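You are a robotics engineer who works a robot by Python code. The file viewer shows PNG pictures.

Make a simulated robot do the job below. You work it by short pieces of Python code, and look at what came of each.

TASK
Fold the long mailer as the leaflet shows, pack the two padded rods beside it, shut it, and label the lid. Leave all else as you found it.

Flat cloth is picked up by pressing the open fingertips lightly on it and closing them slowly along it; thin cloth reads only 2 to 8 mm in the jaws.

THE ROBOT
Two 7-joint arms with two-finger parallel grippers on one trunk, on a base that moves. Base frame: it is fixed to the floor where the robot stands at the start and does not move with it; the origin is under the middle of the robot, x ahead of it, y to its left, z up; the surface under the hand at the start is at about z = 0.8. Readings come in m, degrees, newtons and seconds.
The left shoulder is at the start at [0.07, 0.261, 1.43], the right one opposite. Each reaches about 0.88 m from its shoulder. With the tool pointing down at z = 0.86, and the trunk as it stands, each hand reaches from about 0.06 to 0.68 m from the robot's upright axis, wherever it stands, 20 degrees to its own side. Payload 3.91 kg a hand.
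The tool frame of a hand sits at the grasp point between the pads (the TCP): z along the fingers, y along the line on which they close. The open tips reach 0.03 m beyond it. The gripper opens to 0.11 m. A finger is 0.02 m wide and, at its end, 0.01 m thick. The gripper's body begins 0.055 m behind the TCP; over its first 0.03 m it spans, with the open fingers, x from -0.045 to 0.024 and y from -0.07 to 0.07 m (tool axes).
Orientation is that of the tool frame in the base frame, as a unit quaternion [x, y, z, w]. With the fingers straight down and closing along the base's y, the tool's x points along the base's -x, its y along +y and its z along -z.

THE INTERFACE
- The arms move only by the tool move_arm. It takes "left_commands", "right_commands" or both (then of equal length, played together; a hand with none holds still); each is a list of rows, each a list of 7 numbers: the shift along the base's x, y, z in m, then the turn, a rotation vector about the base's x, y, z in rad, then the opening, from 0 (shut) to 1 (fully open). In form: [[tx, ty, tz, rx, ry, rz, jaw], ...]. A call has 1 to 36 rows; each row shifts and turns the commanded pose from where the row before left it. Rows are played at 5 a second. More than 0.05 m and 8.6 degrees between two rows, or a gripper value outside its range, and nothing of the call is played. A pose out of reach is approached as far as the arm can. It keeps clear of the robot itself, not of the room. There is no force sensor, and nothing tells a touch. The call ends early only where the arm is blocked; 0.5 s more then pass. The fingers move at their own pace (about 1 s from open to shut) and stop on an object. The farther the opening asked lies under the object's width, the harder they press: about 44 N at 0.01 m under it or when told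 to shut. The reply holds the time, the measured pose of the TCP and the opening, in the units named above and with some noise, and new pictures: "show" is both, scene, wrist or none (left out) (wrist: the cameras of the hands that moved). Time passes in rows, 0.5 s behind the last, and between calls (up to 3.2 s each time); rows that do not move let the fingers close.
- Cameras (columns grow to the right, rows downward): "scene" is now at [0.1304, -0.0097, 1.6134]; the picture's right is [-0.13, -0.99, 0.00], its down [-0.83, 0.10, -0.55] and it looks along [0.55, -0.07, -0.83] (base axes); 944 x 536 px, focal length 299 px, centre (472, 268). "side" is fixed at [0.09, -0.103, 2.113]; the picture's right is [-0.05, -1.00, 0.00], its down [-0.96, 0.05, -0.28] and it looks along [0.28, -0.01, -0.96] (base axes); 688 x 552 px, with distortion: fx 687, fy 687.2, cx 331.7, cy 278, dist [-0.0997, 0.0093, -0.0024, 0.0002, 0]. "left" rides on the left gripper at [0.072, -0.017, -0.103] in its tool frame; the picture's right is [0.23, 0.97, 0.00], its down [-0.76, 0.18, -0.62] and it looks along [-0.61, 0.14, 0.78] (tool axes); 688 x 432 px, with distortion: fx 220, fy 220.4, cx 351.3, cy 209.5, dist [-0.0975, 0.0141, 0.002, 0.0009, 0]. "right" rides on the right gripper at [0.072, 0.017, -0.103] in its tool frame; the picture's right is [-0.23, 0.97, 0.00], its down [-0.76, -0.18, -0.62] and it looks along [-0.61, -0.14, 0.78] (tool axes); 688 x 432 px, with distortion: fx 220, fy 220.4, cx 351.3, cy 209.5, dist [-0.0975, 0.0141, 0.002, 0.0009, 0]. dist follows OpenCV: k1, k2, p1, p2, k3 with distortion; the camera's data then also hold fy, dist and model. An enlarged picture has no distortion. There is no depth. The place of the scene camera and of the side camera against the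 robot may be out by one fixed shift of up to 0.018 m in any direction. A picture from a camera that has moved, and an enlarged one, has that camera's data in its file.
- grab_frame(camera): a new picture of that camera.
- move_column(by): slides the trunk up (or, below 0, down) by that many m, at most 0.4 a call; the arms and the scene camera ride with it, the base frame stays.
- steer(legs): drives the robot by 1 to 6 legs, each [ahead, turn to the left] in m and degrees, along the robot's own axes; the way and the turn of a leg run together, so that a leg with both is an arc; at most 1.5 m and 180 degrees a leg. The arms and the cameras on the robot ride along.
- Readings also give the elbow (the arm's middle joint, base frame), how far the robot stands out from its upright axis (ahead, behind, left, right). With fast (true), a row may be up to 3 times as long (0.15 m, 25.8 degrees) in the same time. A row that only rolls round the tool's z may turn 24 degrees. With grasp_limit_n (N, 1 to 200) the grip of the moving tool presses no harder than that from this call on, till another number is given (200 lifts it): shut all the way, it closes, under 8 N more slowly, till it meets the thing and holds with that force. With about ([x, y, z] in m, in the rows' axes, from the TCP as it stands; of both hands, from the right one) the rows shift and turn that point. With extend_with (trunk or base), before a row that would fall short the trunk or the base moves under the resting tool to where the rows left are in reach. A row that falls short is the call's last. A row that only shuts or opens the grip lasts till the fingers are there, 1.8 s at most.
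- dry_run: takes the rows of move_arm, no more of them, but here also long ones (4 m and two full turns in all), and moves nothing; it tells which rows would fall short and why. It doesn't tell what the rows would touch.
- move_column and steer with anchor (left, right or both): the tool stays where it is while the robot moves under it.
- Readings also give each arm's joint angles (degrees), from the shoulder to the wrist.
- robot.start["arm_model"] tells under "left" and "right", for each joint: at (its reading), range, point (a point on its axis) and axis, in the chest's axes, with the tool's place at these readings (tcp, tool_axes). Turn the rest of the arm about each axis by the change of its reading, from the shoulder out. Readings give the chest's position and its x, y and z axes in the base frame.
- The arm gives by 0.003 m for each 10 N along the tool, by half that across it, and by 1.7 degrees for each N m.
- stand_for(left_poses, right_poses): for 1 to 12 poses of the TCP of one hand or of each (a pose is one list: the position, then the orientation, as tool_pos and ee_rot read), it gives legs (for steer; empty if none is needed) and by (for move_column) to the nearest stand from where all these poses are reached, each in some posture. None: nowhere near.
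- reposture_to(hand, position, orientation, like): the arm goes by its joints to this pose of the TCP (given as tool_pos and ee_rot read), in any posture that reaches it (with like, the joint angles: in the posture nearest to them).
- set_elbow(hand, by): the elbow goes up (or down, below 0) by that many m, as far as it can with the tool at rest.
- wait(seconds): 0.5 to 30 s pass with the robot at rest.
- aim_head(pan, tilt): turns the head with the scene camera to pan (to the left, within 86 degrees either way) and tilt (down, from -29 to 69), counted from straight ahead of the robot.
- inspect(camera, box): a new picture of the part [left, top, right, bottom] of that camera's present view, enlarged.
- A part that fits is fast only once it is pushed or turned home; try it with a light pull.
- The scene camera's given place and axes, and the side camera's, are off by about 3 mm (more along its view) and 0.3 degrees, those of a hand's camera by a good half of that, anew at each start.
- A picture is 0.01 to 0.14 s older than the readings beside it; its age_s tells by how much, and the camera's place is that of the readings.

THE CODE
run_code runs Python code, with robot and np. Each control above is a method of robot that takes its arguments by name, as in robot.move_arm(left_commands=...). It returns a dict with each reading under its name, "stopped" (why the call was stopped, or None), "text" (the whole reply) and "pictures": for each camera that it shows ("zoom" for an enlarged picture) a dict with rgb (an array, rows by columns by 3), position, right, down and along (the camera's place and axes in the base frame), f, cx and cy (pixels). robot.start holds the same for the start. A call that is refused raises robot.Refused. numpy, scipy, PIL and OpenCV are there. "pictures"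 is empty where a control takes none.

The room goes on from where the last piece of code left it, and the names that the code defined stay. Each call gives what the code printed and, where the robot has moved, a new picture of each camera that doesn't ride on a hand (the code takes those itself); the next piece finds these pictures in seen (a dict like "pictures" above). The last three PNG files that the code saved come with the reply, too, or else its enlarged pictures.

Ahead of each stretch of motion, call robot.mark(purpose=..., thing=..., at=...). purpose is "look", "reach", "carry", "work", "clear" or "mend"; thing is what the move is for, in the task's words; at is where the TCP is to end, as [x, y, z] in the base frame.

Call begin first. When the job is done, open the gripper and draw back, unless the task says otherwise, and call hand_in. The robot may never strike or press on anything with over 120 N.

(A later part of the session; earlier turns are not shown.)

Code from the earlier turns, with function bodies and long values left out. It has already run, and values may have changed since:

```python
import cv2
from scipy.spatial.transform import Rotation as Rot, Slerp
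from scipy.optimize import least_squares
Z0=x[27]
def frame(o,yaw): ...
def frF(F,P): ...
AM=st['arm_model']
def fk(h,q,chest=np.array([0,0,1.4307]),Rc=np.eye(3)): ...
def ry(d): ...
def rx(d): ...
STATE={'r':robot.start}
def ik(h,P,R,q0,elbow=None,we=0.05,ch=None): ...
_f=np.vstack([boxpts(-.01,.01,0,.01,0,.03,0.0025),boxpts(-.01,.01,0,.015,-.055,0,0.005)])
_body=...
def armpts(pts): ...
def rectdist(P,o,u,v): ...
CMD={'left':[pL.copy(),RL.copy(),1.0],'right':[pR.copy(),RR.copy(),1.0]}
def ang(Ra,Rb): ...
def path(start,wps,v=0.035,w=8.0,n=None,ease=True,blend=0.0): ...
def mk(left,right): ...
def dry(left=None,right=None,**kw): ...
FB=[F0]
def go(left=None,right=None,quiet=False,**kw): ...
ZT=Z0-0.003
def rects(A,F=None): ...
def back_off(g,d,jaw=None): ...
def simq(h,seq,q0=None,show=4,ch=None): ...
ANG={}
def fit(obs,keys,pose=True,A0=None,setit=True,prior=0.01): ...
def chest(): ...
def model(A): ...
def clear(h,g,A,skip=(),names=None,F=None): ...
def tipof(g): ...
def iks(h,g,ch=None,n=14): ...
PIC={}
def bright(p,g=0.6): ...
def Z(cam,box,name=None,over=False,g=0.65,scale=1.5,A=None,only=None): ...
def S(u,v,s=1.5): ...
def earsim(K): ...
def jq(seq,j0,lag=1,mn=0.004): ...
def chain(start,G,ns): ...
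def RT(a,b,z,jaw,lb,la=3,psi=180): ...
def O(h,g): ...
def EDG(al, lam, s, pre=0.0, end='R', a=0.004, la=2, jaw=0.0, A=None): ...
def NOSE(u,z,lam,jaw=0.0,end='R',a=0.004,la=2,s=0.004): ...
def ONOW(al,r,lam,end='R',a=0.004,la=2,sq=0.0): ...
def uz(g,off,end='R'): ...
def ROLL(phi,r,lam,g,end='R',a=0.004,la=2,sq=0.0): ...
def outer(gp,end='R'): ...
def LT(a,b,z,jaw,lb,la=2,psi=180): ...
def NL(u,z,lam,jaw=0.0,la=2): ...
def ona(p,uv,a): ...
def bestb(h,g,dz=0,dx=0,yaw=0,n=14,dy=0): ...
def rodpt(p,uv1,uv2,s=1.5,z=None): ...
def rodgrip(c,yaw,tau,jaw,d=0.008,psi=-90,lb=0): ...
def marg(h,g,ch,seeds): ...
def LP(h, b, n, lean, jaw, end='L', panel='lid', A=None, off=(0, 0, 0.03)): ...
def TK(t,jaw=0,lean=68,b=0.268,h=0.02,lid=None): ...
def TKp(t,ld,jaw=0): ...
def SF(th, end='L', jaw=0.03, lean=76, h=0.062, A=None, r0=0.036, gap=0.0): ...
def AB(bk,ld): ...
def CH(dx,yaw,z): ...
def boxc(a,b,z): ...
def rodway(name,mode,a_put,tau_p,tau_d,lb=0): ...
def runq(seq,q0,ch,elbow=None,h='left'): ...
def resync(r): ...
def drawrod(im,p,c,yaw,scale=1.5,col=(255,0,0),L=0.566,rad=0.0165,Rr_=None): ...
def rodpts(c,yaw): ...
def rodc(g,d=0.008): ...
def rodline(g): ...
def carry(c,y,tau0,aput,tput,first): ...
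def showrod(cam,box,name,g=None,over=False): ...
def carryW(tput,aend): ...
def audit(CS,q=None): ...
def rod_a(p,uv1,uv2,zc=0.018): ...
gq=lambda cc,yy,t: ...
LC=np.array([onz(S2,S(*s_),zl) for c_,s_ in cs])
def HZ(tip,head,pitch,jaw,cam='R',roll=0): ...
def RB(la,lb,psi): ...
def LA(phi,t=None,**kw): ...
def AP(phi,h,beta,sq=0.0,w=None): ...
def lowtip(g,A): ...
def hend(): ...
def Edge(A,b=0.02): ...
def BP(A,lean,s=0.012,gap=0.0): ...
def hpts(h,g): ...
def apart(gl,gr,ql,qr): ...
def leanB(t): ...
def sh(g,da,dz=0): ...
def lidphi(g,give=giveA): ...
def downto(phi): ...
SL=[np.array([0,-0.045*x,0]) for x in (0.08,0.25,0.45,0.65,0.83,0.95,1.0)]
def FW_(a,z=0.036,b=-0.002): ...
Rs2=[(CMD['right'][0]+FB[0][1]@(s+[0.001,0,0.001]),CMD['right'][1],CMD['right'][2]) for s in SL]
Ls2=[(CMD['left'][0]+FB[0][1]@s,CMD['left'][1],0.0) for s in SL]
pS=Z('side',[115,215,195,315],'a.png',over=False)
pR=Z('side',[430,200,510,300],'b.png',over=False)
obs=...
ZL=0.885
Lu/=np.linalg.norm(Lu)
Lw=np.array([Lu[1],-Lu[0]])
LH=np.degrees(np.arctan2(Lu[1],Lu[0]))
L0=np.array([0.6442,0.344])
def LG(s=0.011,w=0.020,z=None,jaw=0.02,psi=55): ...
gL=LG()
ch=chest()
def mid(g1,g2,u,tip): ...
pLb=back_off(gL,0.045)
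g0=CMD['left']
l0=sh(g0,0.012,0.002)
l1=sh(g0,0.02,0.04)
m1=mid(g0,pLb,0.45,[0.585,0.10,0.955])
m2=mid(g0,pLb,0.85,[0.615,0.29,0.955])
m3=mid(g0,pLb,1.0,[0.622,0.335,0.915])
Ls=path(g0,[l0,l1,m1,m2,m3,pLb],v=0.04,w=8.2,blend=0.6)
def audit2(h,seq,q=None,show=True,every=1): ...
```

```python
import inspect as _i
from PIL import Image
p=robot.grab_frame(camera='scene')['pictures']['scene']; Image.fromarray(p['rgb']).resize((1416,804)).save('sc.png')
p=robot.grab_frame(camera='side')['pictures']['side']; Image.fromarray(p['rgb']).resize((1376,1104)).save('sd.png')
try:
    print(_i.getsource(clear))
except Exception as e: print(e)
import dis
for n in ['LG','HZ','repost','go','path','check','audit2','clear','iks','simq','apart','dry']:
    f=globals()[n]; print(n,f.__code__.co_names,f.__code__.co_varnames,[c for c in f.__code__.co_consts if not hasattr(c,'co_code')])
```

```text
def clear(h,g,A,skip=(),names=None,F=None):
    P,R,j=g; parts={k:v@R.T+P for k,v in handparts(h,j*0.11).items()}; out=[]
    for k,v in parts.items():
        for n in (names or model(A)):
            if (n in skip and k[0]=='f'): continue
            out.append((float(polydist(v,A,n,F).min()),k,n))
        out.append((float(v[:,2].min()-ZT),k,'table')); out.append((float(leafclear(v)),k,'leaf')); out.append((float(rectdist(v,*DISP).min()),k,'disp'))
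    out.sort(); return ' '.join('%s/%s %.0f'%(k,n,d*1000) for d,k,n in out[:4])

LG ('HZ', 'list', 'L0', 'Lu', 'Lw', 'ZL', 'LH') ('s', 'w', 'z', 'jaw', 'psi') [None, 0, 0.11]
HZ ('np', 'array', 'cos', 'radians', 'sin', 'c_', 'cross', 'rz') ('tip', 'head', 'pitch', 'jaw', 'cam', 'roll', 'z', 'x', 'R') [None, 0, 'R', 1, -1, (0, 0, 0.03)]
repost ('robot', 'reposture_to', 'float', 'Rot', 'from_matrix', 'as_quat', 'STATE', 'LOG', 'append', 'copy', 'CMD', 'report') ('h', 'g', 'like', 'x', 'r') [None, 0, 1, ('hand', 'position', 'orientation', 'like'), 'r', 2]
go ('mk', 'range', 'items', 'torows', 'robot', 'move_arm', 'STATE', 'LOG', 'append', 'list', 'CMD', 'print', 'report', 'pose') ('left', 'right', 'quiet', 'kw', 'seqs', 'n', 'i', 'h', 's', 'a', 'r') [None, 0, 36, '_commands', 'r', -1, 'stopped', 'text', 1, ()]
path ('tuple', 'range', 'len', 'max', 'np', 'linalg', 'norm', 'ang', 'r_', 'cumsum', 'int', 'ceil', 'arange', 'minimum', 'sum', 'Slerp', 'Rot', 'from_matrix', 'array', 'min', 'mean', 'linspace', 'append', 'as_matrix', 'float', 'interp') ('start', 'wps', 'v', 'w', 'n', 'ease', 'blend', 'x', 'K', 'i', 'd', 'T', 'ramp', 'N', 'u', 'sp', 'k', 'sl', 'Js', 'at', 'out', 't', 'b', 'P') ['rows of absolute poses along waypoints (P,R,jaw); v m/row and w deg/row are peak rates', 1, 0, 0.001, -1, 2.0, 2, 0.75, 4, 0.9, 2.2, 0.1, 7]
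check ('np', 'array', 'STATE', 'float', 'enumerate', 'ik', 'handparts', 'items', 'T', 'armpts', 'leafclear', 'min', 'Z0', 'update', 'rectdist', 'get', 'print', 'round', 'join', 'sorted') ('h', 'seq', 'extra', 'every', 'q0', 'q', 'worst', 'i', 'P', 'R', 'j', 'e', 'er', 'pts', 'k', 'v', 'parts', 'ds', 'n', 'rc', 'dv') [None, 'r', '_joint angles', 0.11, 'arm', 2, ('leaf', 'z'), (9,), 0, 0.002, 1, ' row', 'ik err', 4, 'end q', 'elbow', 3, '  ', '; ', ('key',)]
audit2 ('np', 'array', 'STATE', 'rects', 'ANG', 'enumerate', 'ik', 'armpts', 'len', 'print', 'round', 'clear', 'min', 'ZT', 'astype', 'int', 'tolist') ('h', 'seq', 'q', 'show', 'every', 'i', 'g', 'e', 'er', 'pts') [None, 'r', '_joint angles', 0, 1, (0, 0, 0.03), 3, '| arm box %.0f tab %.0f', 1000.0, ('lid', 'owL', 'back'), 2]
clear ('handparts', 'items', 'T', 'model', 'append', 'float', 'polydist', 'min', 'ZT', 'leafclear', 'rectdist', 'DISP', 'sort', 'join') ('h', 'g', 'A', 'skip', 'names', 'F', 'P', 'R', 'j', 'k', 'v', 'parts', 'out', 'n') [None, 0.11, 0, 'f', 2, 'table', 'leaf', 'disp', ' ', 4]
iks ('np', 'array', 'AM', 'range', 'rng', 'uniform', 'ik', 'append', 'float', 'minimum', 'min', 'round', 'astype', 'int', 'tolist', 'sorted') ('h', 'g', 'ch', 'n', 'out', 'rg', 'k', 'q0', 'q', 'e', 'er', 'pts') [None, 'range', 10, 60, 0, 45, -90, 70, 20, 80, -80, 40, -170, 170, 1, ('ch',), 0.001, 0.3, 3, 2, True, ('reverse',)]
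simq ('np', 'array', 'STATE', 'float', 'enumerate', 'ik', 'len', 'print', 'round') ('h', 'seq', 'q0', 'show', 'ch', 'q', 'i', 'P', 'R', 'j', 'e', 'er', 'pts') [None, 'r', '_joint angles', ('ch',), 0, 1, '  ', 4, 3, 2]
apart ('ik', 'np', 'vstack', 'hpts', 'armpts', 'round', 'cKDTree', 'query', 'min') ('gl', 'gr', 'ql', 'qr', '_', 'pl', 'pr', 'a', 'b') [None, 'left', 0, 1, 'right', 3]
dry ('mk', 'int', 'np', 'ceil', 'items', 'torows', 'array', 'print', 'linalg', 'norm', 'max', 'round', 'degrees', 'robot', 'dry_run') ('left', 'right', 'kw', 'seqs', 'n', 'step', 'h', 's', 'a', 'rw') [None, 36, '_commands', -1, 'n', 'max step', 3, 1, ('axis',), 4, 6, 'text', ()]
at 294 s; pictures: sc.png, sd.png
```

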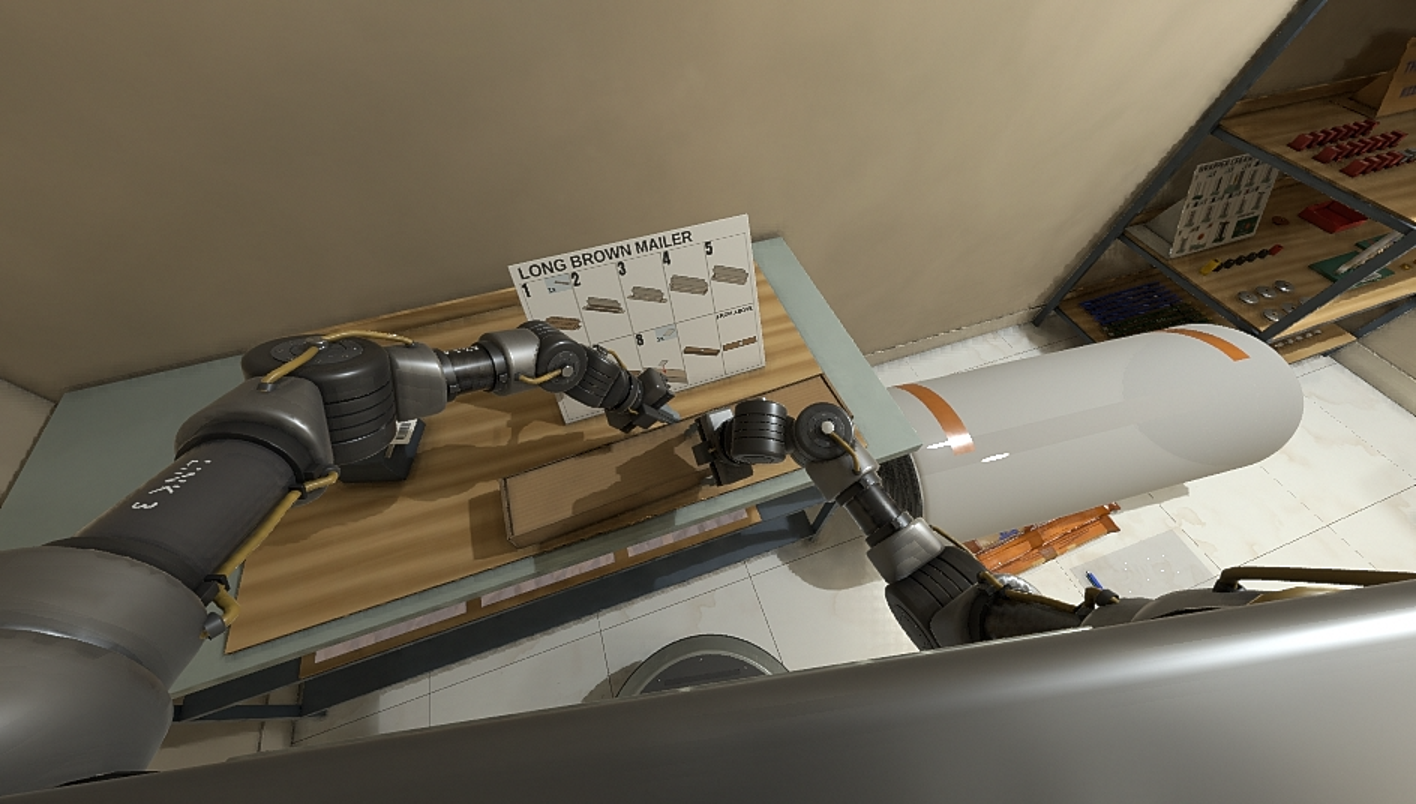

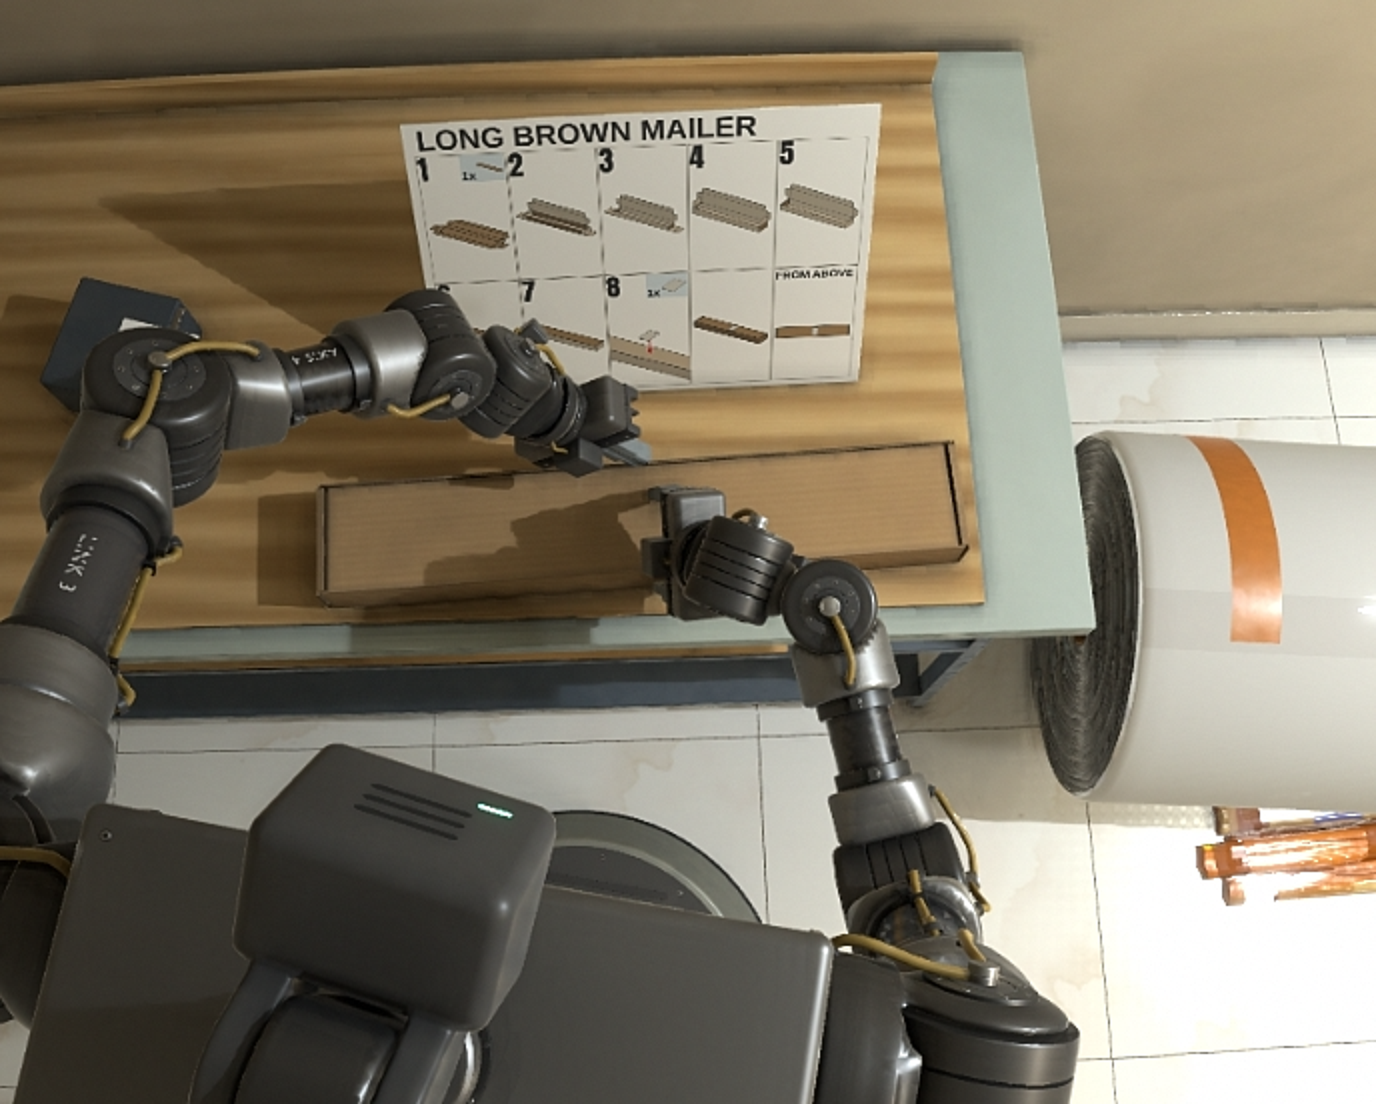

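```python
def sv(p,name,s=1.5,g=0.8):
    Image.fromarray(cv2.resize(bright(p,g)['rgb'],None,fx=s,fy=s,interpolation=cv2.INTER_CUBIC)).save(name)
sv(PIC['labC2'],'a.png'); sv(PIC['labS2'],'b.png')
p=Z('side',[300,130,440,200],'c.png',g=1.0,scale=2)
for k in ['labA','lab1','labC2','labS2']: print(k,PIC[k]['position'],PIC[k]['rgb'].shape)
```

```text
labA [0.3949 0.4045 1.0232] (433, 688, 3)
lab1 [0.6099 0.303  1.086 ] (433, 688, 3)
labC2 [ 0.2438 -0.0079  1.5586] (536, 944, 3)
labS2 [ 0.0921 -0.1004  2.103 ] (548, 688, 3)
at 294 s; pictures: a.png, b.png, c.png
```

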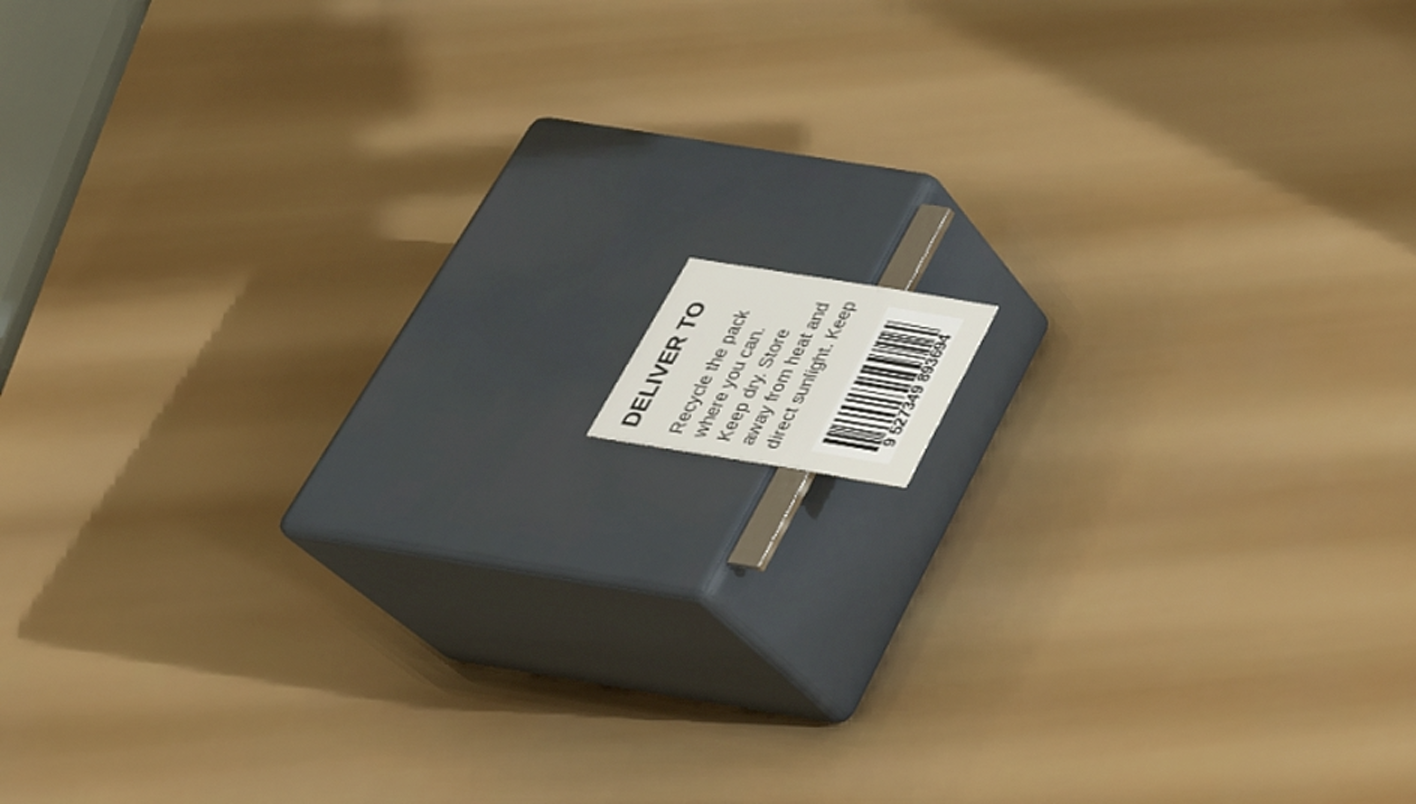

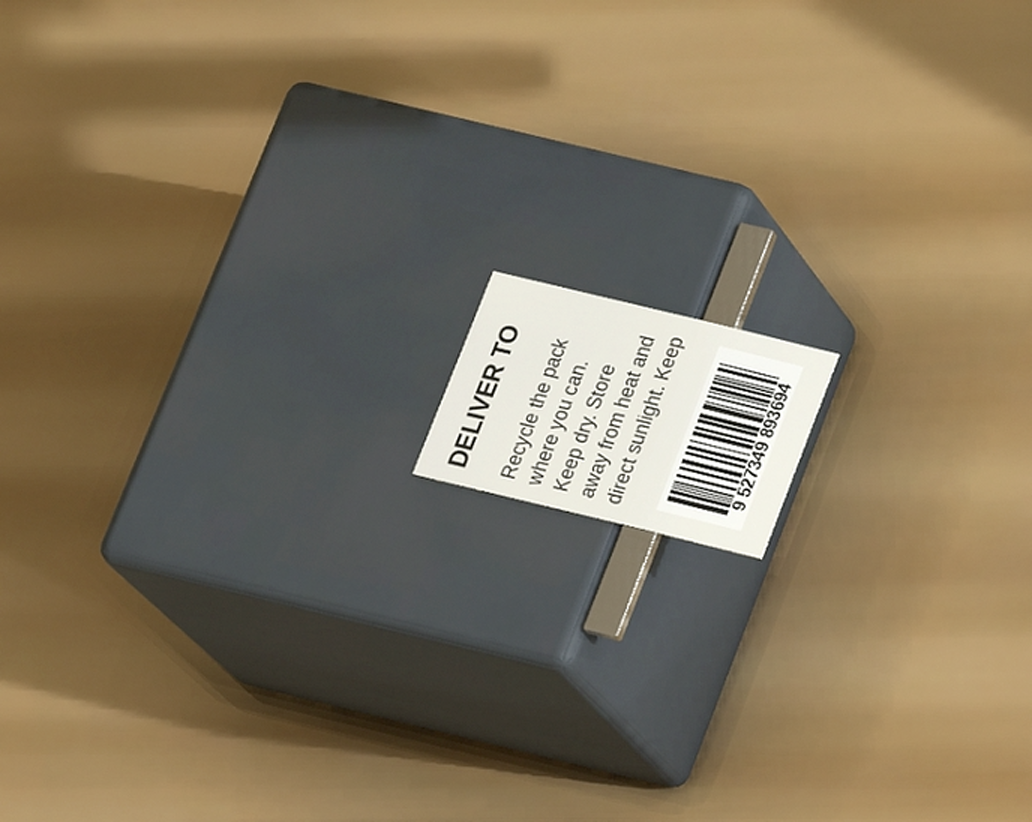

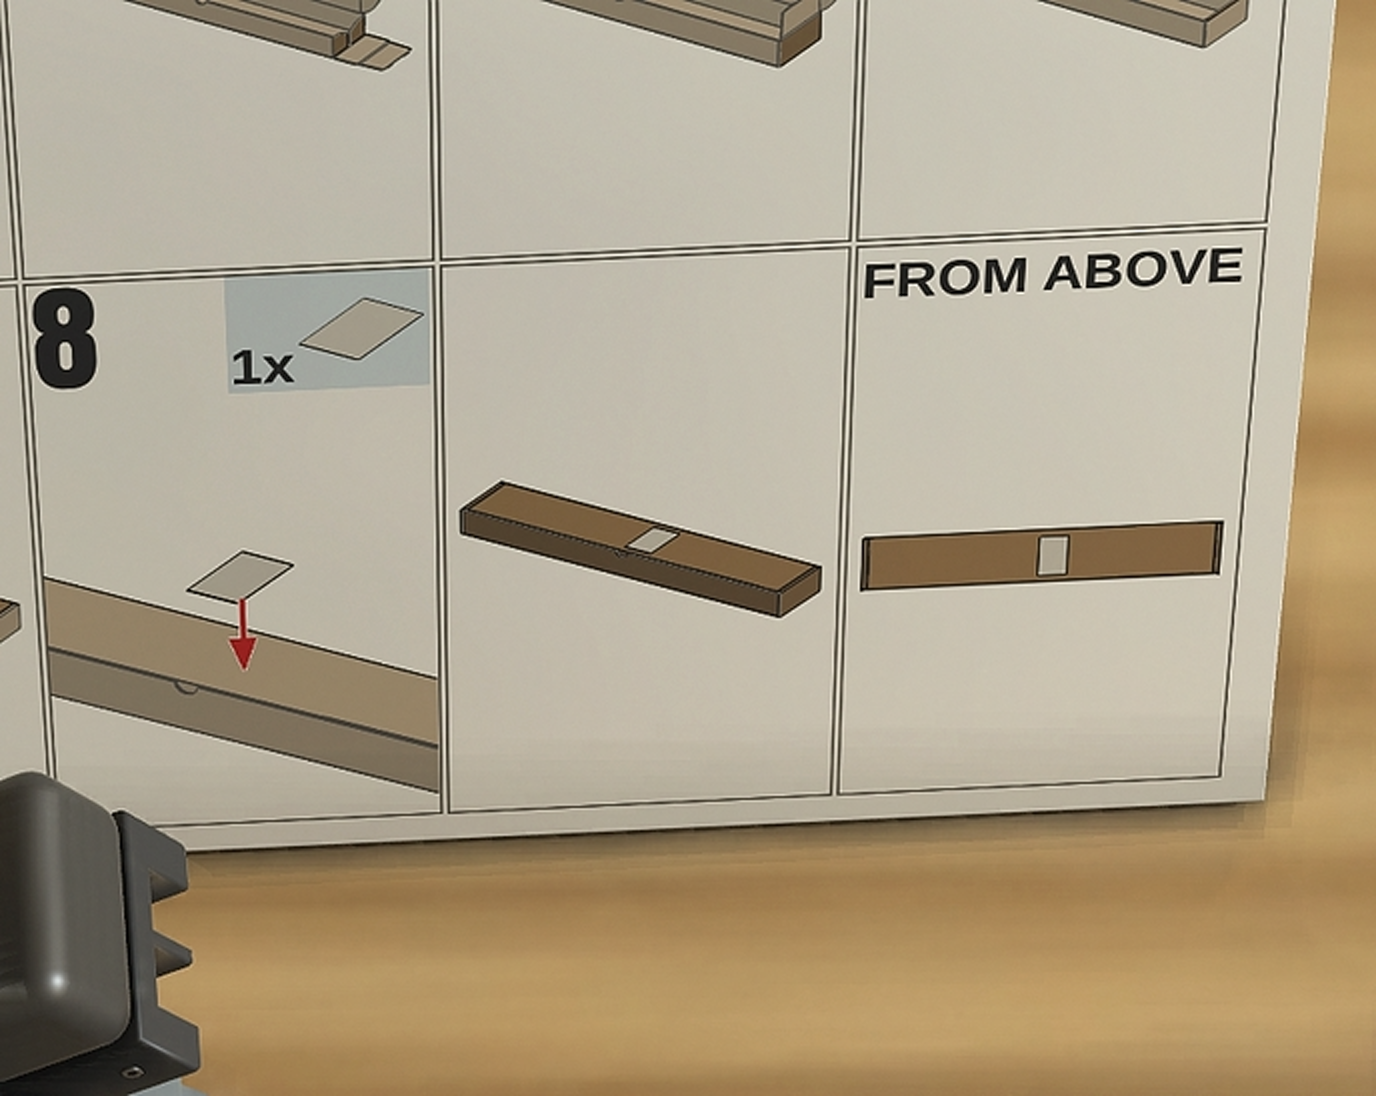

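```python
print(_body.min(0),_body.max(0),len(_body)); 
for zz in sorted(set(_body[:,2].round(3)))[::-1][:14]:
    m=_body[np.abs(_body[:,2]-zz)<6e-4]; print(zz,m[:,0].min().round(3),m[:,0].max().round(3),m[:,1].min().round(3),m[:,1].max().round(3),len(m))
print(_f.min(0),_f.max(0))
M=model(ANG)
for n in ['lid','back','front']:
    print(n,M[n])
print(ANG)
print(FB[0],Z0,ZT)
```

```text
[-0.0578 -0.06   -0.2478] [ 0.0578  0.06   -0.055 ] 1731
-0.055 -0.045 0.024 -0.06 0.06 273
-0.061 -0.045 0.024 -0.06 0.06 64
-0.067 -0.045 0.024 -0.06 0.06 64
-0.073 -0.045 0.024 -0.06 0.06 64
-0.079 -0.045 0.024 -0.06 0.06 64
-0.085 -0.045 0.03 -0.06 0.06 433
-0.092 -0.045 0.03 -0.06 0.06 48
-0.1 -0.045 0.03 -0.06 0.06 48
-0.108 -0.045 0.03 -0.06 0.06 48
-0.115 -0.045 0.043 -0.06 0.06 193
-0.124 -0.043 0.043 -0.043 0.043 33
-0.132 -0.043 0.043 -0.043 0.043 35
-0.133 -0.043 0.043 -0.043 0.043 36
-0.134 -0.017 0.013 -0.009 0.014 3
[-0.01   0.    -0.055] [0.01  0.015 0.03 ]
lid (array([[-0.9992,  0.    , -0.041 , -0.0517],
       [ 0.    ,  1.    ,  0.    ,  0.    ],
       [ 0.041 ,  0.    , -0.9992,  0.8622],
       [ 0.    ,  0.    ,  0.    ,  1.    ]]), array([[ 0.   , -0.298,  0.   ],
       [-0.103, -0.298,  0.   ],
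       [-0.103,  0.298,  0.   ],
       [ 0.   ,  0.298,  0.   ]]))
back (array([[-0.0254,  0.    ,  0.9997, -0.053 ],
       [ 0.    ,  1.    ,  0.    ,  0.    ],
       [-0.9997,  0.    , -0.0254,  0.8093],
       [ 0.    ,  0.    ,  0.    ,  1.    ]]), array([[ 0.   , -0.305,  0.   ],
       [-0.053, -0.305,  0.   ],
       [-0.053,  0.305,  0.   ],
       [ 0.   ,  0.305,  0.   ]]))
front (array([[ 0.0057,  0.    , -1.    ,  0.053 ],
       [ 0.    ,  1.    ,  0.    ,  0.    ],
       [ 1.    ,  0.    ,  0.0057,  0.8093],
       [ 0.    ,  0.    ,  0.    ,  1.    ]]), array([[ 0.    , -0.305 ,  0.    ],
       [ 0.0525, -0.305 ,  0.    ],
       [ 0.0525,  0.305 ,  0.    ],
       [ 0.    ,  0.305 ,  0.    ]]))
{'front': np.float64(89.67228364109293), 'back': np.float64(91.45580265521117), 'lid': np.float64(90.89248225196899), 'feR': 90, 'feL': 90, 'tuck': 88, 'beL': 90, 'beR': 90, 'sfL': 92, 'dz': 0, 'roll': 0, 'pitch': 0, 'owR': 90, 'stR': 90, 'iwR': 90, 'owL': 90, 'stL': 90, 'iwL': 90, 'sfR': np.float64(92.09115819082814)}
(array([ 0.4919, -0.0958,  0.    ]), array([[ 0.9997, -0.0253,  0.    ],
       [ 0.0253,  0.9997,  0.    ],
       [ 0.    ,  0.    ,  1.    ]])) 0.8107503585931627 0.8077503585931627
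at 294 s; pictures: none, as the robot has not moved
```

```python
qL=np.array(STATE['r']['left_joint angles']); qR=np.array(STATE['r']['right_joint angles'])
g0=tuple(CMD['left'])
g1=sh(g0,0.010,0.004)
g2=(g1[0]+np.array([-0.02,0.07,0.10]),g1[1],0.02/0.11)
rel=path(g0,[g1,g2],v=0.035,blend=0.3)
q2=audit2('left',rel,qL)
gpre=back_off(gL,0.045); gab=(gpre[0]+np.array([0,0,0.08]),gpre[1],gpre[2])
qab,e,er,pts=ik('left',gab[0],gab[1],[3,12,-14,67,44,8,114]); print(qab.round(),e,pts[3])
c,Rc=chest()
for u in np.linspace(0,1,11):
    q=q2+(qab-q2)*u; P,R,pts,_=fk('left',q,c,Rc); ap=armpts(pts)
    print(round(u,1),(P+R@[0,0,0.03]).round(3),R[:,2].round(2),clear('left',(P,R,0.2),ANG),'arm z',ap[:,2].min().round(3),'elb',pts[3].round(2))
print(AM['left']['range'])
```

```text
0 [ 0.562 -0.101  0.855] f-/front 5 f+/front 5 f-/tuck 7 f+/tuck 7 | arm box 187 tab 234 [66, 12, -105, 64, -32, 5, -26] 0.0
1 [ 0.56  -0.088  0.875] f-/front 7 f-/tuck 11 f-/lid 11 f+/front 14 | arm box 205 tab 253 [67, 16, -104, 70, -33, 4, -25] 0.0
2 [ 0.555 -0.071  0.899] f-/front 28 f-/tuck 32 f-/lid 32 f+/front 39 | arm box 228 tab 276 [69, 20, -104, 77, -35, 1, -23] 0.0
3 [ 0.551 -0.054  0.923] f-/front 50 f-/tuck 54 f-/lid 54 f+/front 64 | arm box 251 tab 300 [72, 24, -103, 83, -37, 0, -21] 0.0
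4 [ 0.547 -0.04   0.943] f-/front 70 f-/tuck 73 f-/lid 73 f+/front 85 | arm box 271 tab 320 [73, 27, -102, 89, -38, -1, -19] 0.0
5 [ 0.545 -0.033  0.953] f-/front 79 f-/tuck 83 f-/lid 83 f+/front 95 | arm box 281 tab 330 [74, 28, -102, 91, -39, -1, -18] 0.0
[ -6.  14. -16.  94.  47.  -5. 102.] 3.056328729390128e-07 [0.1378 0.35   1.0108]
0.0 [ 0.545 -0.033  0.953] [-0.04 -0.56 -0.83] f-/front 78 f-/tuck 82 f-/lid 82 f+/front 96 arm z 1.138 elb [0.49 0.34 1.28]
0.1 [ 0.527 -0.104  0.979] [-0.03 -0.75 -0.66] f-/front 99 f-/lid 101 f-/tuck 103 f+/front 121 arm z 1.113 elb [0.47 0.34 1.24]
0.2 [ 0.525 -0.153  1.015] [ 0.02 -0.89 -0.46] f-/front 134 f-/lid 135 f-/tuck 138 body/lid 138 arm z 1.089 elb [0.45 0.33 1.2 ]
0.3 [ 0.54  -0.177  1.055] [ 0.12 -0.96 -0.25] cam/front 133 cam/lid 136 cam/tuck 136 cam/leaf 156 arm z 1.067 elb [0.43 0.33 1.16]
0.4 [ 0.57  -0.174  1.088] [ 0.28 -0.96 -0.07] cam/front 131 cam/lid 134 cam/tuck 135 cam/back 158 arm z 1.044 elb [0.4  0.33 1.12]
0.5 [ 0.609 -0.143  1.107] [ 0.47 -0.88  0.07] cam/front 133 cam/lid 136 cam/tuck 137 body/leaf 146 arm z 1.021 elb [0.36 0.33 1.09]
0.6 [ 0.65  -0.084  1.107] [ 0.66 -0.73  0.15] f+/leaf 119 body/leaf 125 cam/front 135 cam/lid 137 arm z 0.993 elb [0.32 0.33 1.06]
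0.7 [ 0.68  -0.002  1.088] [ 0.84 -0.52  0.17] f+/leaf 86 body/leaf 108 f-/leaf 110 body/lid 131 arm z 0.97 elb [0.28 0.33 1.04]
0.8 [0.691 0.1   1.053] [ 0.95 -0.26  0.14] f+/leaf 62 f-/leaf 83 body/lid 103 body/leaf 104 arm z 0.945 elb [0.24 0.34 1.02]
0.9 [0.673 0.215 1.009] [1.   0.02 0.07] body/front 70 body/iwL 70 body/stL 70 body/owL 71 arm z 0.92 elb [0.19 0.34 1.01]
1.0 [0.624 0.335 0.965] [0.95 0.31 0.  ] f+/disp 39 body/disp 58 body/owL 59 body/stL 60 arm z 0.897 elb [0.14 0.35 1.01]
[[-66.0, 170.0], [-23.0, 147.0], [-147.0, 147.0], [2.0, 144.0], [-84.0, 84.0], [-115.0, 115.0], [-172.0, 172.0]]
at 294 s; pictures: none, as the robot has not moved
```

```python
for nm,g in [('gab',gab),('gL',gL)]:
    print(nm)
    for s in iks('left',g,n=24): print('  ',s)
```

```text
gab
   (36.751555063224544, [-6, 14, -15, 94, 46, -5, 102], [0.14, 0.35, 1.01])
   (36.68068316619216, [-6, 14, -15, 94, 46, -5, 102], [0.14, 0.35, 1.01])
   (34.11706462332332, [-7, 11, -11, 95, 42, -3, 100], [0.13, 0.33, 1.01])
   (21.87601414460722, [-7, -1, 7, 96, 23, 1, 90], [0.11, 0.27, 1.0])
   (17.764139656846357, [-7, -5, 13, 97, 17, 2, 87], [0.11, 0.24, 1.0])
   (15.96548062064744, [1, 27, -41, 91, 68, -15, 112], [0.19, 0.41, 1.04])
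   (13.021830633816736, [-5, -10, 21, 97, 9, 3, 83], [0.11, 0.21, 1.01])
   (8.50216238123212, [-3, -14, 28, 97, 1, 3, 79], [0.12, 0.18, 1.01])
   (7.497472582403589, [-3, -16, 30, 97, -1, 3, 78], [0.12, 0.18, 1.01])
   (5.648573525127343, [-1, -17, 34, 97, -4, 3, 76], [0.12, 0.17, 1.01])
   (5.188712012520547, [-1, -18, 34, 97, -5, 3, 76], [0.13, 0.16, 1.01])
   (1.0029945897656525, [3, -22, 44, 97, -14, 2, 71], [0.14, 0.14, 1.02])
   (1.0000151717685881, [3, -22, 44, 97, -14, 2, 71], [0.14, 0.14, 1.02])
   (1.0000048866942706, [3, -22, 44, 97, -14, 2, 71], [0.14, 0.14, 1.02])
   (1.0000001666073928, [66, 35, -136, 95, -41, -114, -81], [0.45, 0.4, 1.23])
   (1.0000000001883933, [66, 35, -136, 95, -41, -114, -81], [0.45, 0.4, 1.23])
   (1.000000000021032, [66, 35, -136, 95, -41, -114, -81], [0.45, 0.4, 1.23])
   (1.000000000004448, [66, 35, -136, 95, -41, -114, -81], [0.45, 0.4, 1.23])
   (1.0000000000018474, [66, 35, -136, 95, -41, -114, -81], [0.45, 0.4, 1.23])
   (1.0000000000000178, [3, -22, 44, 97, -14, 2, 71], [0.14, 0.14, 1.02])
   (1.0000000000000142, [66, 35, -136, 95, -41, -114, -81], [0.45, 0.4, 1.23])
gL
   (35.79213354358773, [4, 13, -17, 66, 46, 7, 116], [0.2, 0.33, 1.01])
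   (34.48441283286545, [5, 15, -22, 65, 50, 5, 119], [0.2, 0.34, 1.02])
   (33.25298854501343, [3, 10, -11, 67, 41, 10, 112], [0.19, 0.31, 1.01])
   (31.255161391751187, [5, 16, -26, 64, 53, 3, 122], [0.21, 0.34, 1.02])
   (29.6994267773704, [2, 7, -3, 69, 34, 12, 106], [0.18, 0.3, 1.01])
   (28.13263914179445, [2, 5, 0, 69, 31, 14, 104], [0.18, 0.29, 1.01])
   (27.750922882950142, [7, 18, -32, 63, 56, 0, 126], [0.22, 0.35, 1.02])
   (25.692651262854575, [2, 3, 6, 70, 26, 15, 100], [0.18, 0.28, 1.0])
   (25.07052887235913, [2, 2, 7, 70, 24, 15, 99], [0.18, 0.27, 1.0])
   (23.918019330102528, [2, 1, 10, 71, 22, 16, 97], [0.17, 0.27, 1.0])
   (21.3228215757164, [3, -2, 15, 71, 16, 17, 92], [0.17, 0.25, 1.0])
   (20.770173494627812, [10, 22, -44, 61, 63, -7, 132], [0.24, 0.36, 1.03])
   (18.048951291233262, [4, -5, 23, 72, 8, 18, 86], [0.17, 0.23, 1.01])
   (13.96950781422065, [6, -9, 33, 72, -2, 18, 79], [0.18, 0.21, 1.01])
   (10.021955886630579, [18, 27, -69, 56, 74, -23, 144], [0.27, 0.38, 1.05])
   (4.831555907832591, [32, -18, 102, 62, -58, -2, 33], [0.29, 0.14, 1.06])
   (4.4683166673611865, [21, -19, 75, 68, -40, 10, 49], [0.24, 0.15, 1.04])
   (4.1525279419255305, [23, -19, 81, 67, -44, 8, 46], [0.25, 0.14, 1.04])
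   (4.083327906083408, [27, -19, 90, 65, -50, 4, 40], [0.27, 0.14, 1.05])
   (1.0000563105127753, [55, 16, -146, 55, -75, -92, -35], [0.43, 0.28, 1.15])
   (1.0000000000015348, [59, 22, -146, 67, -44, -97, -66], [0.44, 0.32, 1.18])
at 294 s; pictures: none, as the robot has not moved
```

```python
def jpath(h,qa,qb,Pa,Pb,N,lift=0.0,wq=None):
    c,Rc=chest(); out=[]; qs=[]
    for u in np.arange(1,N+1)/N:
        qr=qa+(qb-qa)*u; Pt=Pa+(Pb-Pa)*u+np.array([0,0,lift*np.sin(np.pi*u)])
        f=lambda q: list((fk(h,q,c,Rc)[0]-Pt)*100)+list(np.radians(q-qr))
        q=least_squares(f,qr,x_scale=30).x; P,R,pts,_=fk(h,q,c,Rc); out.append((P,R,0.02/0.11)); qs.append((q,pts))
    return out,qs
g2=(g1[0]+np.array([-0.01,0.03,0.06]),g1[1],0.02/0.11)
rel=path(g0,[g1,g2],v=0.035,blend=0.3); q2=simq('left',rel,qL)
sw,qs=jpath('left',q2,qab,g2[0],gab[0],22,lift=0.05)
for g,(q,pts) in zip(sw,qs): print(tipof(g).round(3),g[1][:,2].round(2),q.round().astype(int).tolist(),pts[3].round(2),clear('left',g,ANG))
dry(left=rel+sw+[gpre,gL])
```

```text
0 [  66.   12. -105.   64.  -32.    5.  -26.] 0.0 0.0 [0.47 0.24 1.22]
   3 [  71.   20. -103.   79.  -36.    1.  -22.] 0.0 0.0 [0.48 0.29 1.25]
[0.065 0.037 0.112] [-0.04 -0.62 -0.79] [69, 25, -100, 82, -35, 2, -16] [0.48 0.32 1.25] f-/front 48 f-/tuck 52 f-/lid 52 f+/front 67
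[0.068 0.052 0.122] [-0.02 -0.68 -0.73] [66, 30, -96, 85, -32, 3, -10] [0.47 0.35 1.24] f-/front 57 f-/tuck 61 f-/lid 61 f+/front 78
[0.071 0.068 0.131] [ 0.   -0.74 -0.68] [63, 34, -92, 88, -30, 4, -5] [0.45 0.38 1.23] f-/front 65 f-/tuck 69 f-/lid 69 f+/front 87
[0.074 0.083 0.141] [ 0.04 -0.79 -0.61] [59, 38, -88, 90, -26, 5, 1] [0.44 0.41 1.22] f-/front 73 f-/tuck 77 f-/lid 77 body/front 91
[0.078 0.099 0.15 ] [ 0.1  -0.83 -0.54] [54, 42, -84, 92, -22, 5, 7] [0.42 0.44 1.21] f-/front 81 f-/tuck 85 f-/lid 85 body/front 93
[0.082 0.115 0.158] [ 0.16 -0.87 -0.47] [49, 45, -80, 94, -18, 6, 12] [0.4  0.46 1.2 ] f-/front 90 f-/tuck 94 f-/lid 94 cam/front 94
[0.087 0.132 0.166] [ 0.23 -0.89 -0.4 ] [43, 48, -75, 96, -13, 6, 18] [0.38 0.48 1.19] cam/front 81 cam/owL 82 cam/stL 82 cam/iwL 82
[0.091 0.149 0.172] [ 0.31 -0.89 -0.34] [38, 50, -71, 98, -8, 7, 23] [0.35 0.49 1.18] cam/owL 71 cam/stL 71 cam/iwL 72 cam/front 72
[0.096 0.167 0.178] [ 0.39 -0.88 -0.27] [32, 51, -67, 99, -3, 7, 29] [0.33 0.5  1.17] cam/stL 64 cam/owL 64 cam/iwL 65 cam/front 65
[0.101 0.185 0.183] [ 0.47 -0.86 -0.2 ] [25, 51, -62, 100, 3, 7, 35] [0.31 0.51 1.15] cam/stL 58 cam/owL 58 cam/iwL 59 cam/feL 62
[0.106 0.203 0.187] [ 0.57 -0.81 -0.13] [19, 51, -57, 100, 9, 7, 40] [0.29 0.51 1.14] cam/stL 52 cam/owL 52 cam/iwL 53 cam/feL 57
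[0.111 0.223 0.19 ] [ 0.67 -0.74 -0.06] [12, 48, -52, 100, 16, 6, 46] [0.26 0.51 1.12] cam/stL 45 cam/owL 45 cam/iwL 46 cam/sfL 49
[0.117 0.244 0.192] [ 0.78 -0.62  0.02] [5, 44, -46, 100, 23, 6, 52] [0.23 0.49 1.09] cam/stL 40 cam/iwL 40 cam/owL 40 cam/lid 42
[0.122 0.265 0.192] [ 0.88 -0.47  0.08] [0, 38, -40, 100, 29, 5, 57] [0.2  0.47 1.07] cam/stL 42 cam/iwL 42 cam/lid 43 cam/sfL 43
[0.126 0.287 0.191] [ 0.94 -0.33  0.1 ] [-4, 32, -35, 100, 34, 3, 63] [0.17 0.45 1.05] cam/lid 48 cam/iwL 50 cam/stL 50 cam/sfL 50
[0.13  0.308 0.188] [ 0.97 -0.2   0.11] [-5, 28, -31, 99, 37, 2, 68] [0.16 0.42 1.04] cam/lid 55 cam/iwL 59 cam/stL 59 cam/sfL 59
[0.132 0.329 0.184] [ 0.99 -0.09  0.1 ] [-6, 24, -28, 99, 39, 1, 74] [0.15 0.41 1.03] cam/lid 63 body/owL 65 body/stL 65 body/back 66
[0.135 0.349 0.179] [1.   0.01 0.09] [-7, 21, -25, 98, 41, 0, 80] [0.14 0.39 1.02] body/owL 62 body/stL 63 body/back 64 body/iwL 65
[0.137 0.369 0.173] [0.99 0.09 0.07] [-7, 19, -23, 97, 43, -1, 85] [0.14 0.38 1.02] body/owL 61 body/stL 61 body/back 62 body/iwL 64
[0.139 0.388 0.167] [0.98 0.17 0.05] [-7, 17, -20, 97, 45, -2, 91] [0.14 0.37 1.02] f+/disp 57 body/owL 59 body/stL 60 body/back 61
[0.141 0.408 0.161] [0.97 0.24 0.02] [-7, 16, -18, 95, 46, -4, 97] [0.14 0.36 1.01] f+/disp 47 body/owL 59 body/stL 59 body/back 61
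[0.143 0.427 0.154] [0.95 0.31 0.  ] [-6, 14, -16, 94, 47, -5, 102] [0.14 0.35 1.01] f+/disp 40 body/disp 58 body/owL 59 body/stL 60
left n 28 max step 0.08 15.4
every row is in reach
at 294 s; pictures: scene, side
```

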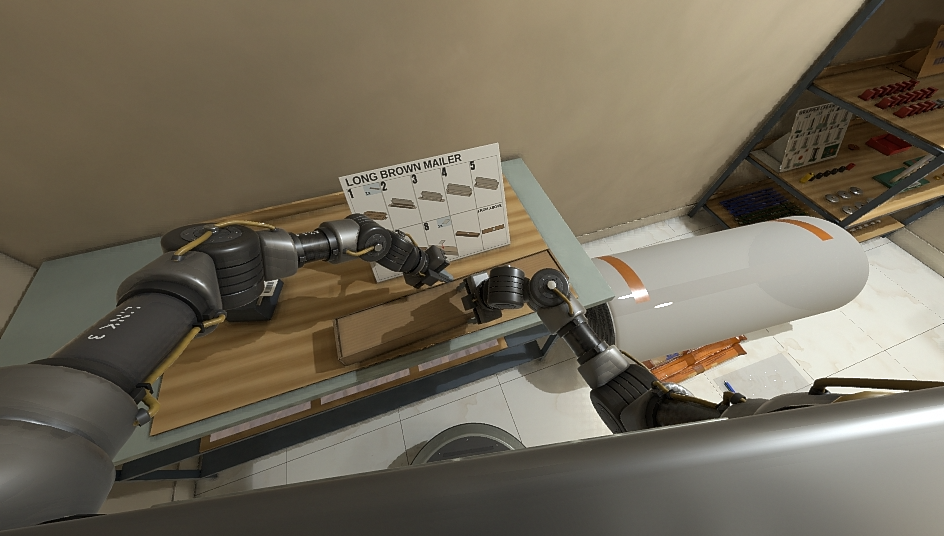

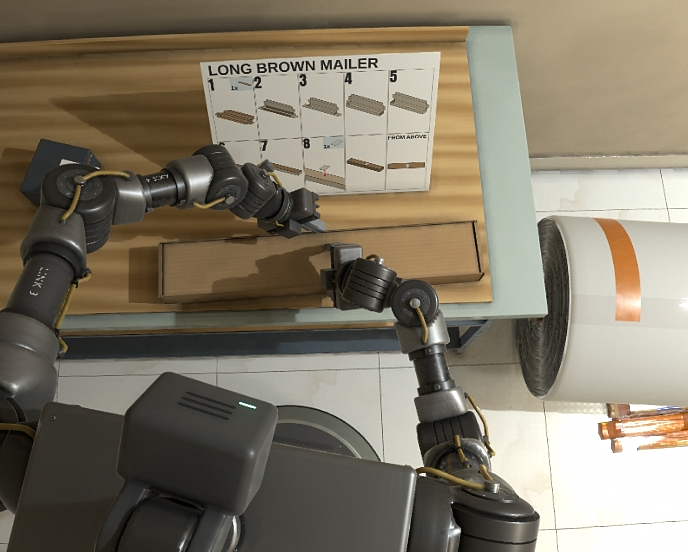

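```python
r0=tuple(CMD['right']); RR=r0[1]
def RT(a,b,z,jaw=0.0,R=None):
    R=RR if R is None else R
    return (frF(FB[0],[a,b,z])-R@[0,0,0.03],R,jaw)
print(tipof(r0))
r1=sh(r0,-0.002,0.012); r1=(r1[0],r1[1],0.082/0.11)
r2=sh(r0,0.0,0.055); r2=(r2[0],r2[1],0.07/0.11)
rW=RT(0.030,-0.060,0.915)
sR=[sh(r0,-0.001,0.004),r1]+path(r1,[r2,rW],v=0.03,blend=0.3)
sL=[sh(g0,0.005,0.0),g1]+path(g1,[g2],v=0.03,n=4)
print(len(sR),len(sL))
qr=audit2('right',sR,qR); ql=audit2('left',sL,qL)
a,b=qL,qR
for i in range(max(len(sL),len(sR))):
    d,a,b=apart(sL[min(i,len(sL)-1)],sR[min(i,len(sR)-1)],a,b); print(d,end=' ')
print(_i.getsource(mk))
```

```text
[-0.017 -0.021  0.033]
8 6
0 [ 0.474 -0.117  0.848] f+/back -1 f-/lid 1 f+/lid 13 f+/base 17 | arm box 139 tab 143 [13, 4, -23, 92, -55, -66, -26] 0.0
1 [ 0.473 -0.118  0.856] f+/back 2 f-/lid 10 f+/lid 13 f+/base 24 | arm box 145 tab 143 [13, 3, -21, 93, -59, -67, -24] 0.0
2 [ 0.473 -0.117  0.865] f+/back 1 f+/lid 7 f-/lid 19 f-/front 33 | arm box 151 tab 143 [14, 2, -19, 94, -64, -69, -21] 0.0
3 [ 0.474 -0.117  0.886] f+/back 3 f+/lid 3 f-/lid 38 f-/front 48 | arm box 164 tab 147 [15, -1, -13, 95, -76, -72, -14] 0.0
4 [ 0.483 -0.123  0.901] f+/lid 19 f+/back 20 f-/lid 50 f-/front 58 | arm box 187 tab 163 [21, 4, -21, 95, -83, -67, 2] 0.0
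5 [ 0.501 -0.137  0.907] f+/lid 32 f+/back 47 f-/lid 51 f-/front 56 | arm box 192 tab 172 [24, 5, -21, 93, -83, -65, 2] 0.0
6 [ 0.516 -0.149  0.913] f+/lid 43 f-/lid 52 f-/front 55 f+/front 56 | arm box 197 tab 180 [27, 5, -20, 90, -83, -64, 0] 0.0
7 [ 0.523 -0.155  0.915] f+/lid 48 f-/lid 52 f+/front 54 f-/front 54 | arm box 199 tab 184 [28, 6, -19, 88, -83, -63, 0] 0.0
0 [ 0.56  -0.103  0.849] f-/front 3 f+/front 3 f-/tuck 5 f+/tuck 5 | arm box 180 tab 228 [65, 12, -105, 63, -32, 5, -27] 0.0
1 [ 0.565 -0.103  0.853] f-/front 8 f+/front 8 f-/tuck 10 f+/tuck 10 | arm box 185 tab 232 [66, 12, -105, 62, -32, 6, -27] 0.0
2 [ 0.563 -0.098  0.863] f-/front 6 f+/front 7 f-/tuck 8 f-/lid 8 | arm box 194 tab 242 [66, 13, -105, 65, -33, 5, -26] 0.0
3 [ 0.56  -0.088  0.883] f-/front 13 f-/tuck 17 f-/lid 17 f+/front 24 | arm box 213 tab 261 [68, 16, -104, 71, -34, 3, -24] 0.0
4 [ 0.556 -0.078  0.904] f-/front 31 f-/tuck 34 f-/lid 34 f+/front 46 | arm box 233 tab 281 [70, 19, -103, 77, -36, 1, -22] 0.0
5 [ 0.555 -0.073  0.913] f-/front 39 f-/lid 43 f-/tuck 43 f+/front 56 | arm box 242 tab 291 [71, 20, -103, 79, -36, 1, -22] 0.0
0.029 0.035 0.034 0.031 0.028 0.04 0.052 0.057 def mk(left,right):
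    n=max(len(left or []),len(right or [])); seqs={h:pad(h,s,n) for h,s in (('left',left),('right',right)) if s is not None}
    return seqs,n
at 294 s; pictures: none, as the robot has not moved
```

```python
rg=np.array(AM['right']['range']); print(rg.T)
Fb=FB[0][1]
print((Fb.T@RR).round(2),RB(-24,-15,90).round(2))
res=[]
for la in (-35,-25,-15,-5):
  for lb in (-15,-25,-35):
    for psi in (60,75,90,105,120):
        R=Fb@RB(la,lb,psi); ms=[]; q=qR
        for g in (RT(0.0,-0.04,0.91,R=R),RT(0.03,-0.06,0.915,R=R),RT(0.03,0,0.866,R=R),RT(-0.03,0,0.866,R=R)):
            q,e,er,pts=ik('right',g[0],g[1],q); ms.append(np.minimum(q-rg[:,0],rg[:,1]-q).min())
        res.append((round(min(ms)),la,lb,psi,round(ang(R,RR)),q.round().astype(int).tolist()))
for r in sorted(res,reverse=True)[:25]: print(r)
```

```text
[[ -66.  -23. -147.    2.  -84. -115. -172.]
 [ 170.  147.  147.  144.   84.  115.  172.]]
[[ 0.1  -0.91  0.4 ]
 [-0.97  0.01  0.25]
 [-0.24 -0.41 -0.88]] [[ 0.11 -0.91  0.39]
 [-0.97  0.    0.26]
 [-0.24 -0.41 -0.88]]
(28, -35, -15, 120, 35, [15, 16, -46, 102, -28, -59, -57])
(27, -35, -15, 105, 21, [12, 14, -42, 102, -28, -60, -47])
(26, -35, -15, 90, 11, [10, 12, -38, 102, -28, -60, -36])
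(25, -35, -15, 75, 15, [7, 9, -34, 102, -28, -61, -27])
(22, -35, -25, 120, 37, [11, 14, -32, 99, -44, -47, -58])
(21, -35, -15, 60, 28, [4, 6, -29, 102, -27, -63, -19])
(20, -35, -25, 105, 24, [9, 12, -28, 99, -46, -49, -46])
(18, -35, -25, 90, 15, [8, 10, -25, 98, -47, -50, -33])
(18, -35, -35, 120, 41, [12, 13, -25, 93, -55, -35, -59])
(16, -35, -25, 75, 18, [7, 7, -22, 98, -49, -51, -21])
(16, -35, -35, 105, 30, [11, 11, -22, 93, -57, -36, -45])
(14, -35, -25, 60, 29, [6, 5, -18, 98, -50, -52, -9])
(14, -35, -35, 90, 23, [10, 9, -19, 92, -58, -38, -32])
(12, -35, -35, 75, 24, [9, 8, -16, 92, -60, -39, -19])
(10, -35, -35, 60, 33, [8, 6, -13, 92, -62, -40, -5])
(7, -25, -35, 120, 37, [18, 12, -25, 88, -67, -38, -45])
(6, -25, -25, 120, 32, [18, 11, -30, 94, -64, -50, -40])
(5, -25, -35, 105, 26, [17, 10, -22, 88, -69, -39, -31])
(4, -25, -25, 105, 19, [17, 10, -28, 93, -65, -51, -26])
(3, -25, -35, 90, 20, [16, 9, -20, 88, -70, -41, -17])
(2, -25, -15, 120, 31, [20, 10, -37, 96, -61, -63, -35])
(2, -25, -25, 90, 10, [16, 9, -25, 93, -66, -53, -13])
(2, -25, -35, 75, 25, [16, 8, -17, 87, -71, -42, -3])
(1, -5, -15, 120, 32, [11, -20, -1, 89, -23, -100, -106])
(1, -5, -15, 105, 22, [11, -20, -1, 89, -23, -100, -91])
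at 294 s; pictures: none, as the robot has not moved
```

```python
def labframe(g,s=0.011,w=0.020,psi=55):
    # label frame (origin centre, x inward, y left, z up) from the left tool pose
    G=LG(s,w,None,0.0,psi); Rl=np.c_[[*Lu,0],[*(-Lw),0],[0,0,1]]; Pl=np.r_[L0+0.04*Lu+0.025*Lw,ZL]
    return G[1].T@(Pl-G[0]),G[1].T@Rl
LREL=labframe(gL)
def lidz(a): return 0.8637-0.02*(a+0.052)
def place(tb=12,ta=3,gap=0.0005,a0=0.0,b0=0.0,jaw=0.0,rel=None):
    rel=rel or LREL
    Rl=ry(tb)@rx(ta); far=np.array([a0+0.04,b0,lidz(0.04)+gap+0.025*np.sin(np.radians(ta))])
    Pl=far-Rl@[0.04,0,0]; Rw=Fb@Rl; Pw=frF(FB[0],Pl)
    R=Rw@rel[1].T; return (Pw-R@rel[0],R,jaw)
gP=place(13,3); print(tipof(gP),gP[1].round(2),clear('left',gP,ANG))
qP,e,_,_=ik('left',gP[0],gP[1],qab); print(qP.round(),e); print(iks('left',gP)[:4])
def RC(a,b,z,R,jaw=0.0):
    pts=np.array([[x,y,0.03] for x in(-0.01,0.01) for y in(-0.01,0.01)])@R.T; c=pts[pts[:,2].argmin()]
    return (frF(FB[0],[a,b,z])-c,R,jaw)
for la,lb in((-35,-15),(-35,-25),(-33,-22)):
    R=Fb@RB(la,lb,90); g=RC(0.027,-0.008,0.866,R)
    print(la,lb,apart(gP,g,qP,qR),clear('right',g,ANG))
```

```text
[-0.027  0.005  0.069] [[-0.79 -0.23  0.57]
 [-0.59  0.05 -0.8 ]
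 [ 0.16 -0.97 -0.17]] body/back -1 body/lid 0 f+/lid 5 f+/back 7
[  1.  15. -47.  88.   3.   1. 111.] 1.3197849204858192e-07
[(43.35453016019687, [17, 22, -80, 86, 30, -3, 129], [0.26, 0.35, 1.04]), (19.397105198744647, [-9, -4, -11, 86, -30, -3, 89], [0.09, 0.24, 1.0]), (14.873515432086924, [-10, -8, -4, 86, -36, -5, 84], [0.09, 0.22, 1.01]), (13.797097831830238, [-10, -9, -2, 86, -38, -5, 83], [0.08, 0.21, 1.01])]
-35 -15 (np.float64(0.021), array([  1.0546,  14.6206, -46.5896,  87.8911,   3.2634,   1.3564, 110.6698]), array([ 17.4676,   7.1895, -35.3637,  91.4543, -32.4408, -58.5569, -36.2336])) f+/lid 5 f-/lid 12 f-/front 17 f-/tuck 19
-35 -25 (np.float64(0.024), array([  1.0546,  14.6206, -46.5896,  87.8911,   3.2634,   1.3564, 110.6698]), array([ 16.1647,   4.828 , -22.7301,  87.6023, -48.6019, -49.386 , -35.9671])) f+/lid 5 f-/lid 12 f-/front 17 f-/tuck 19
-33 -22 (np.float64(0.024), array([  1.0546,  14.6206, -46.5896,  87.8911,   3.2634,   1.3564, 110.6698]), array([ 17.0686,   4.2359, -24.2461,  87.8926, -47.9734, -53.8905, -33.9498])) f+/lid 5 f-/lid 11 f-/front 16 f-/tuck 18
at 294 s; pictures: none, as the robot has not moved
```

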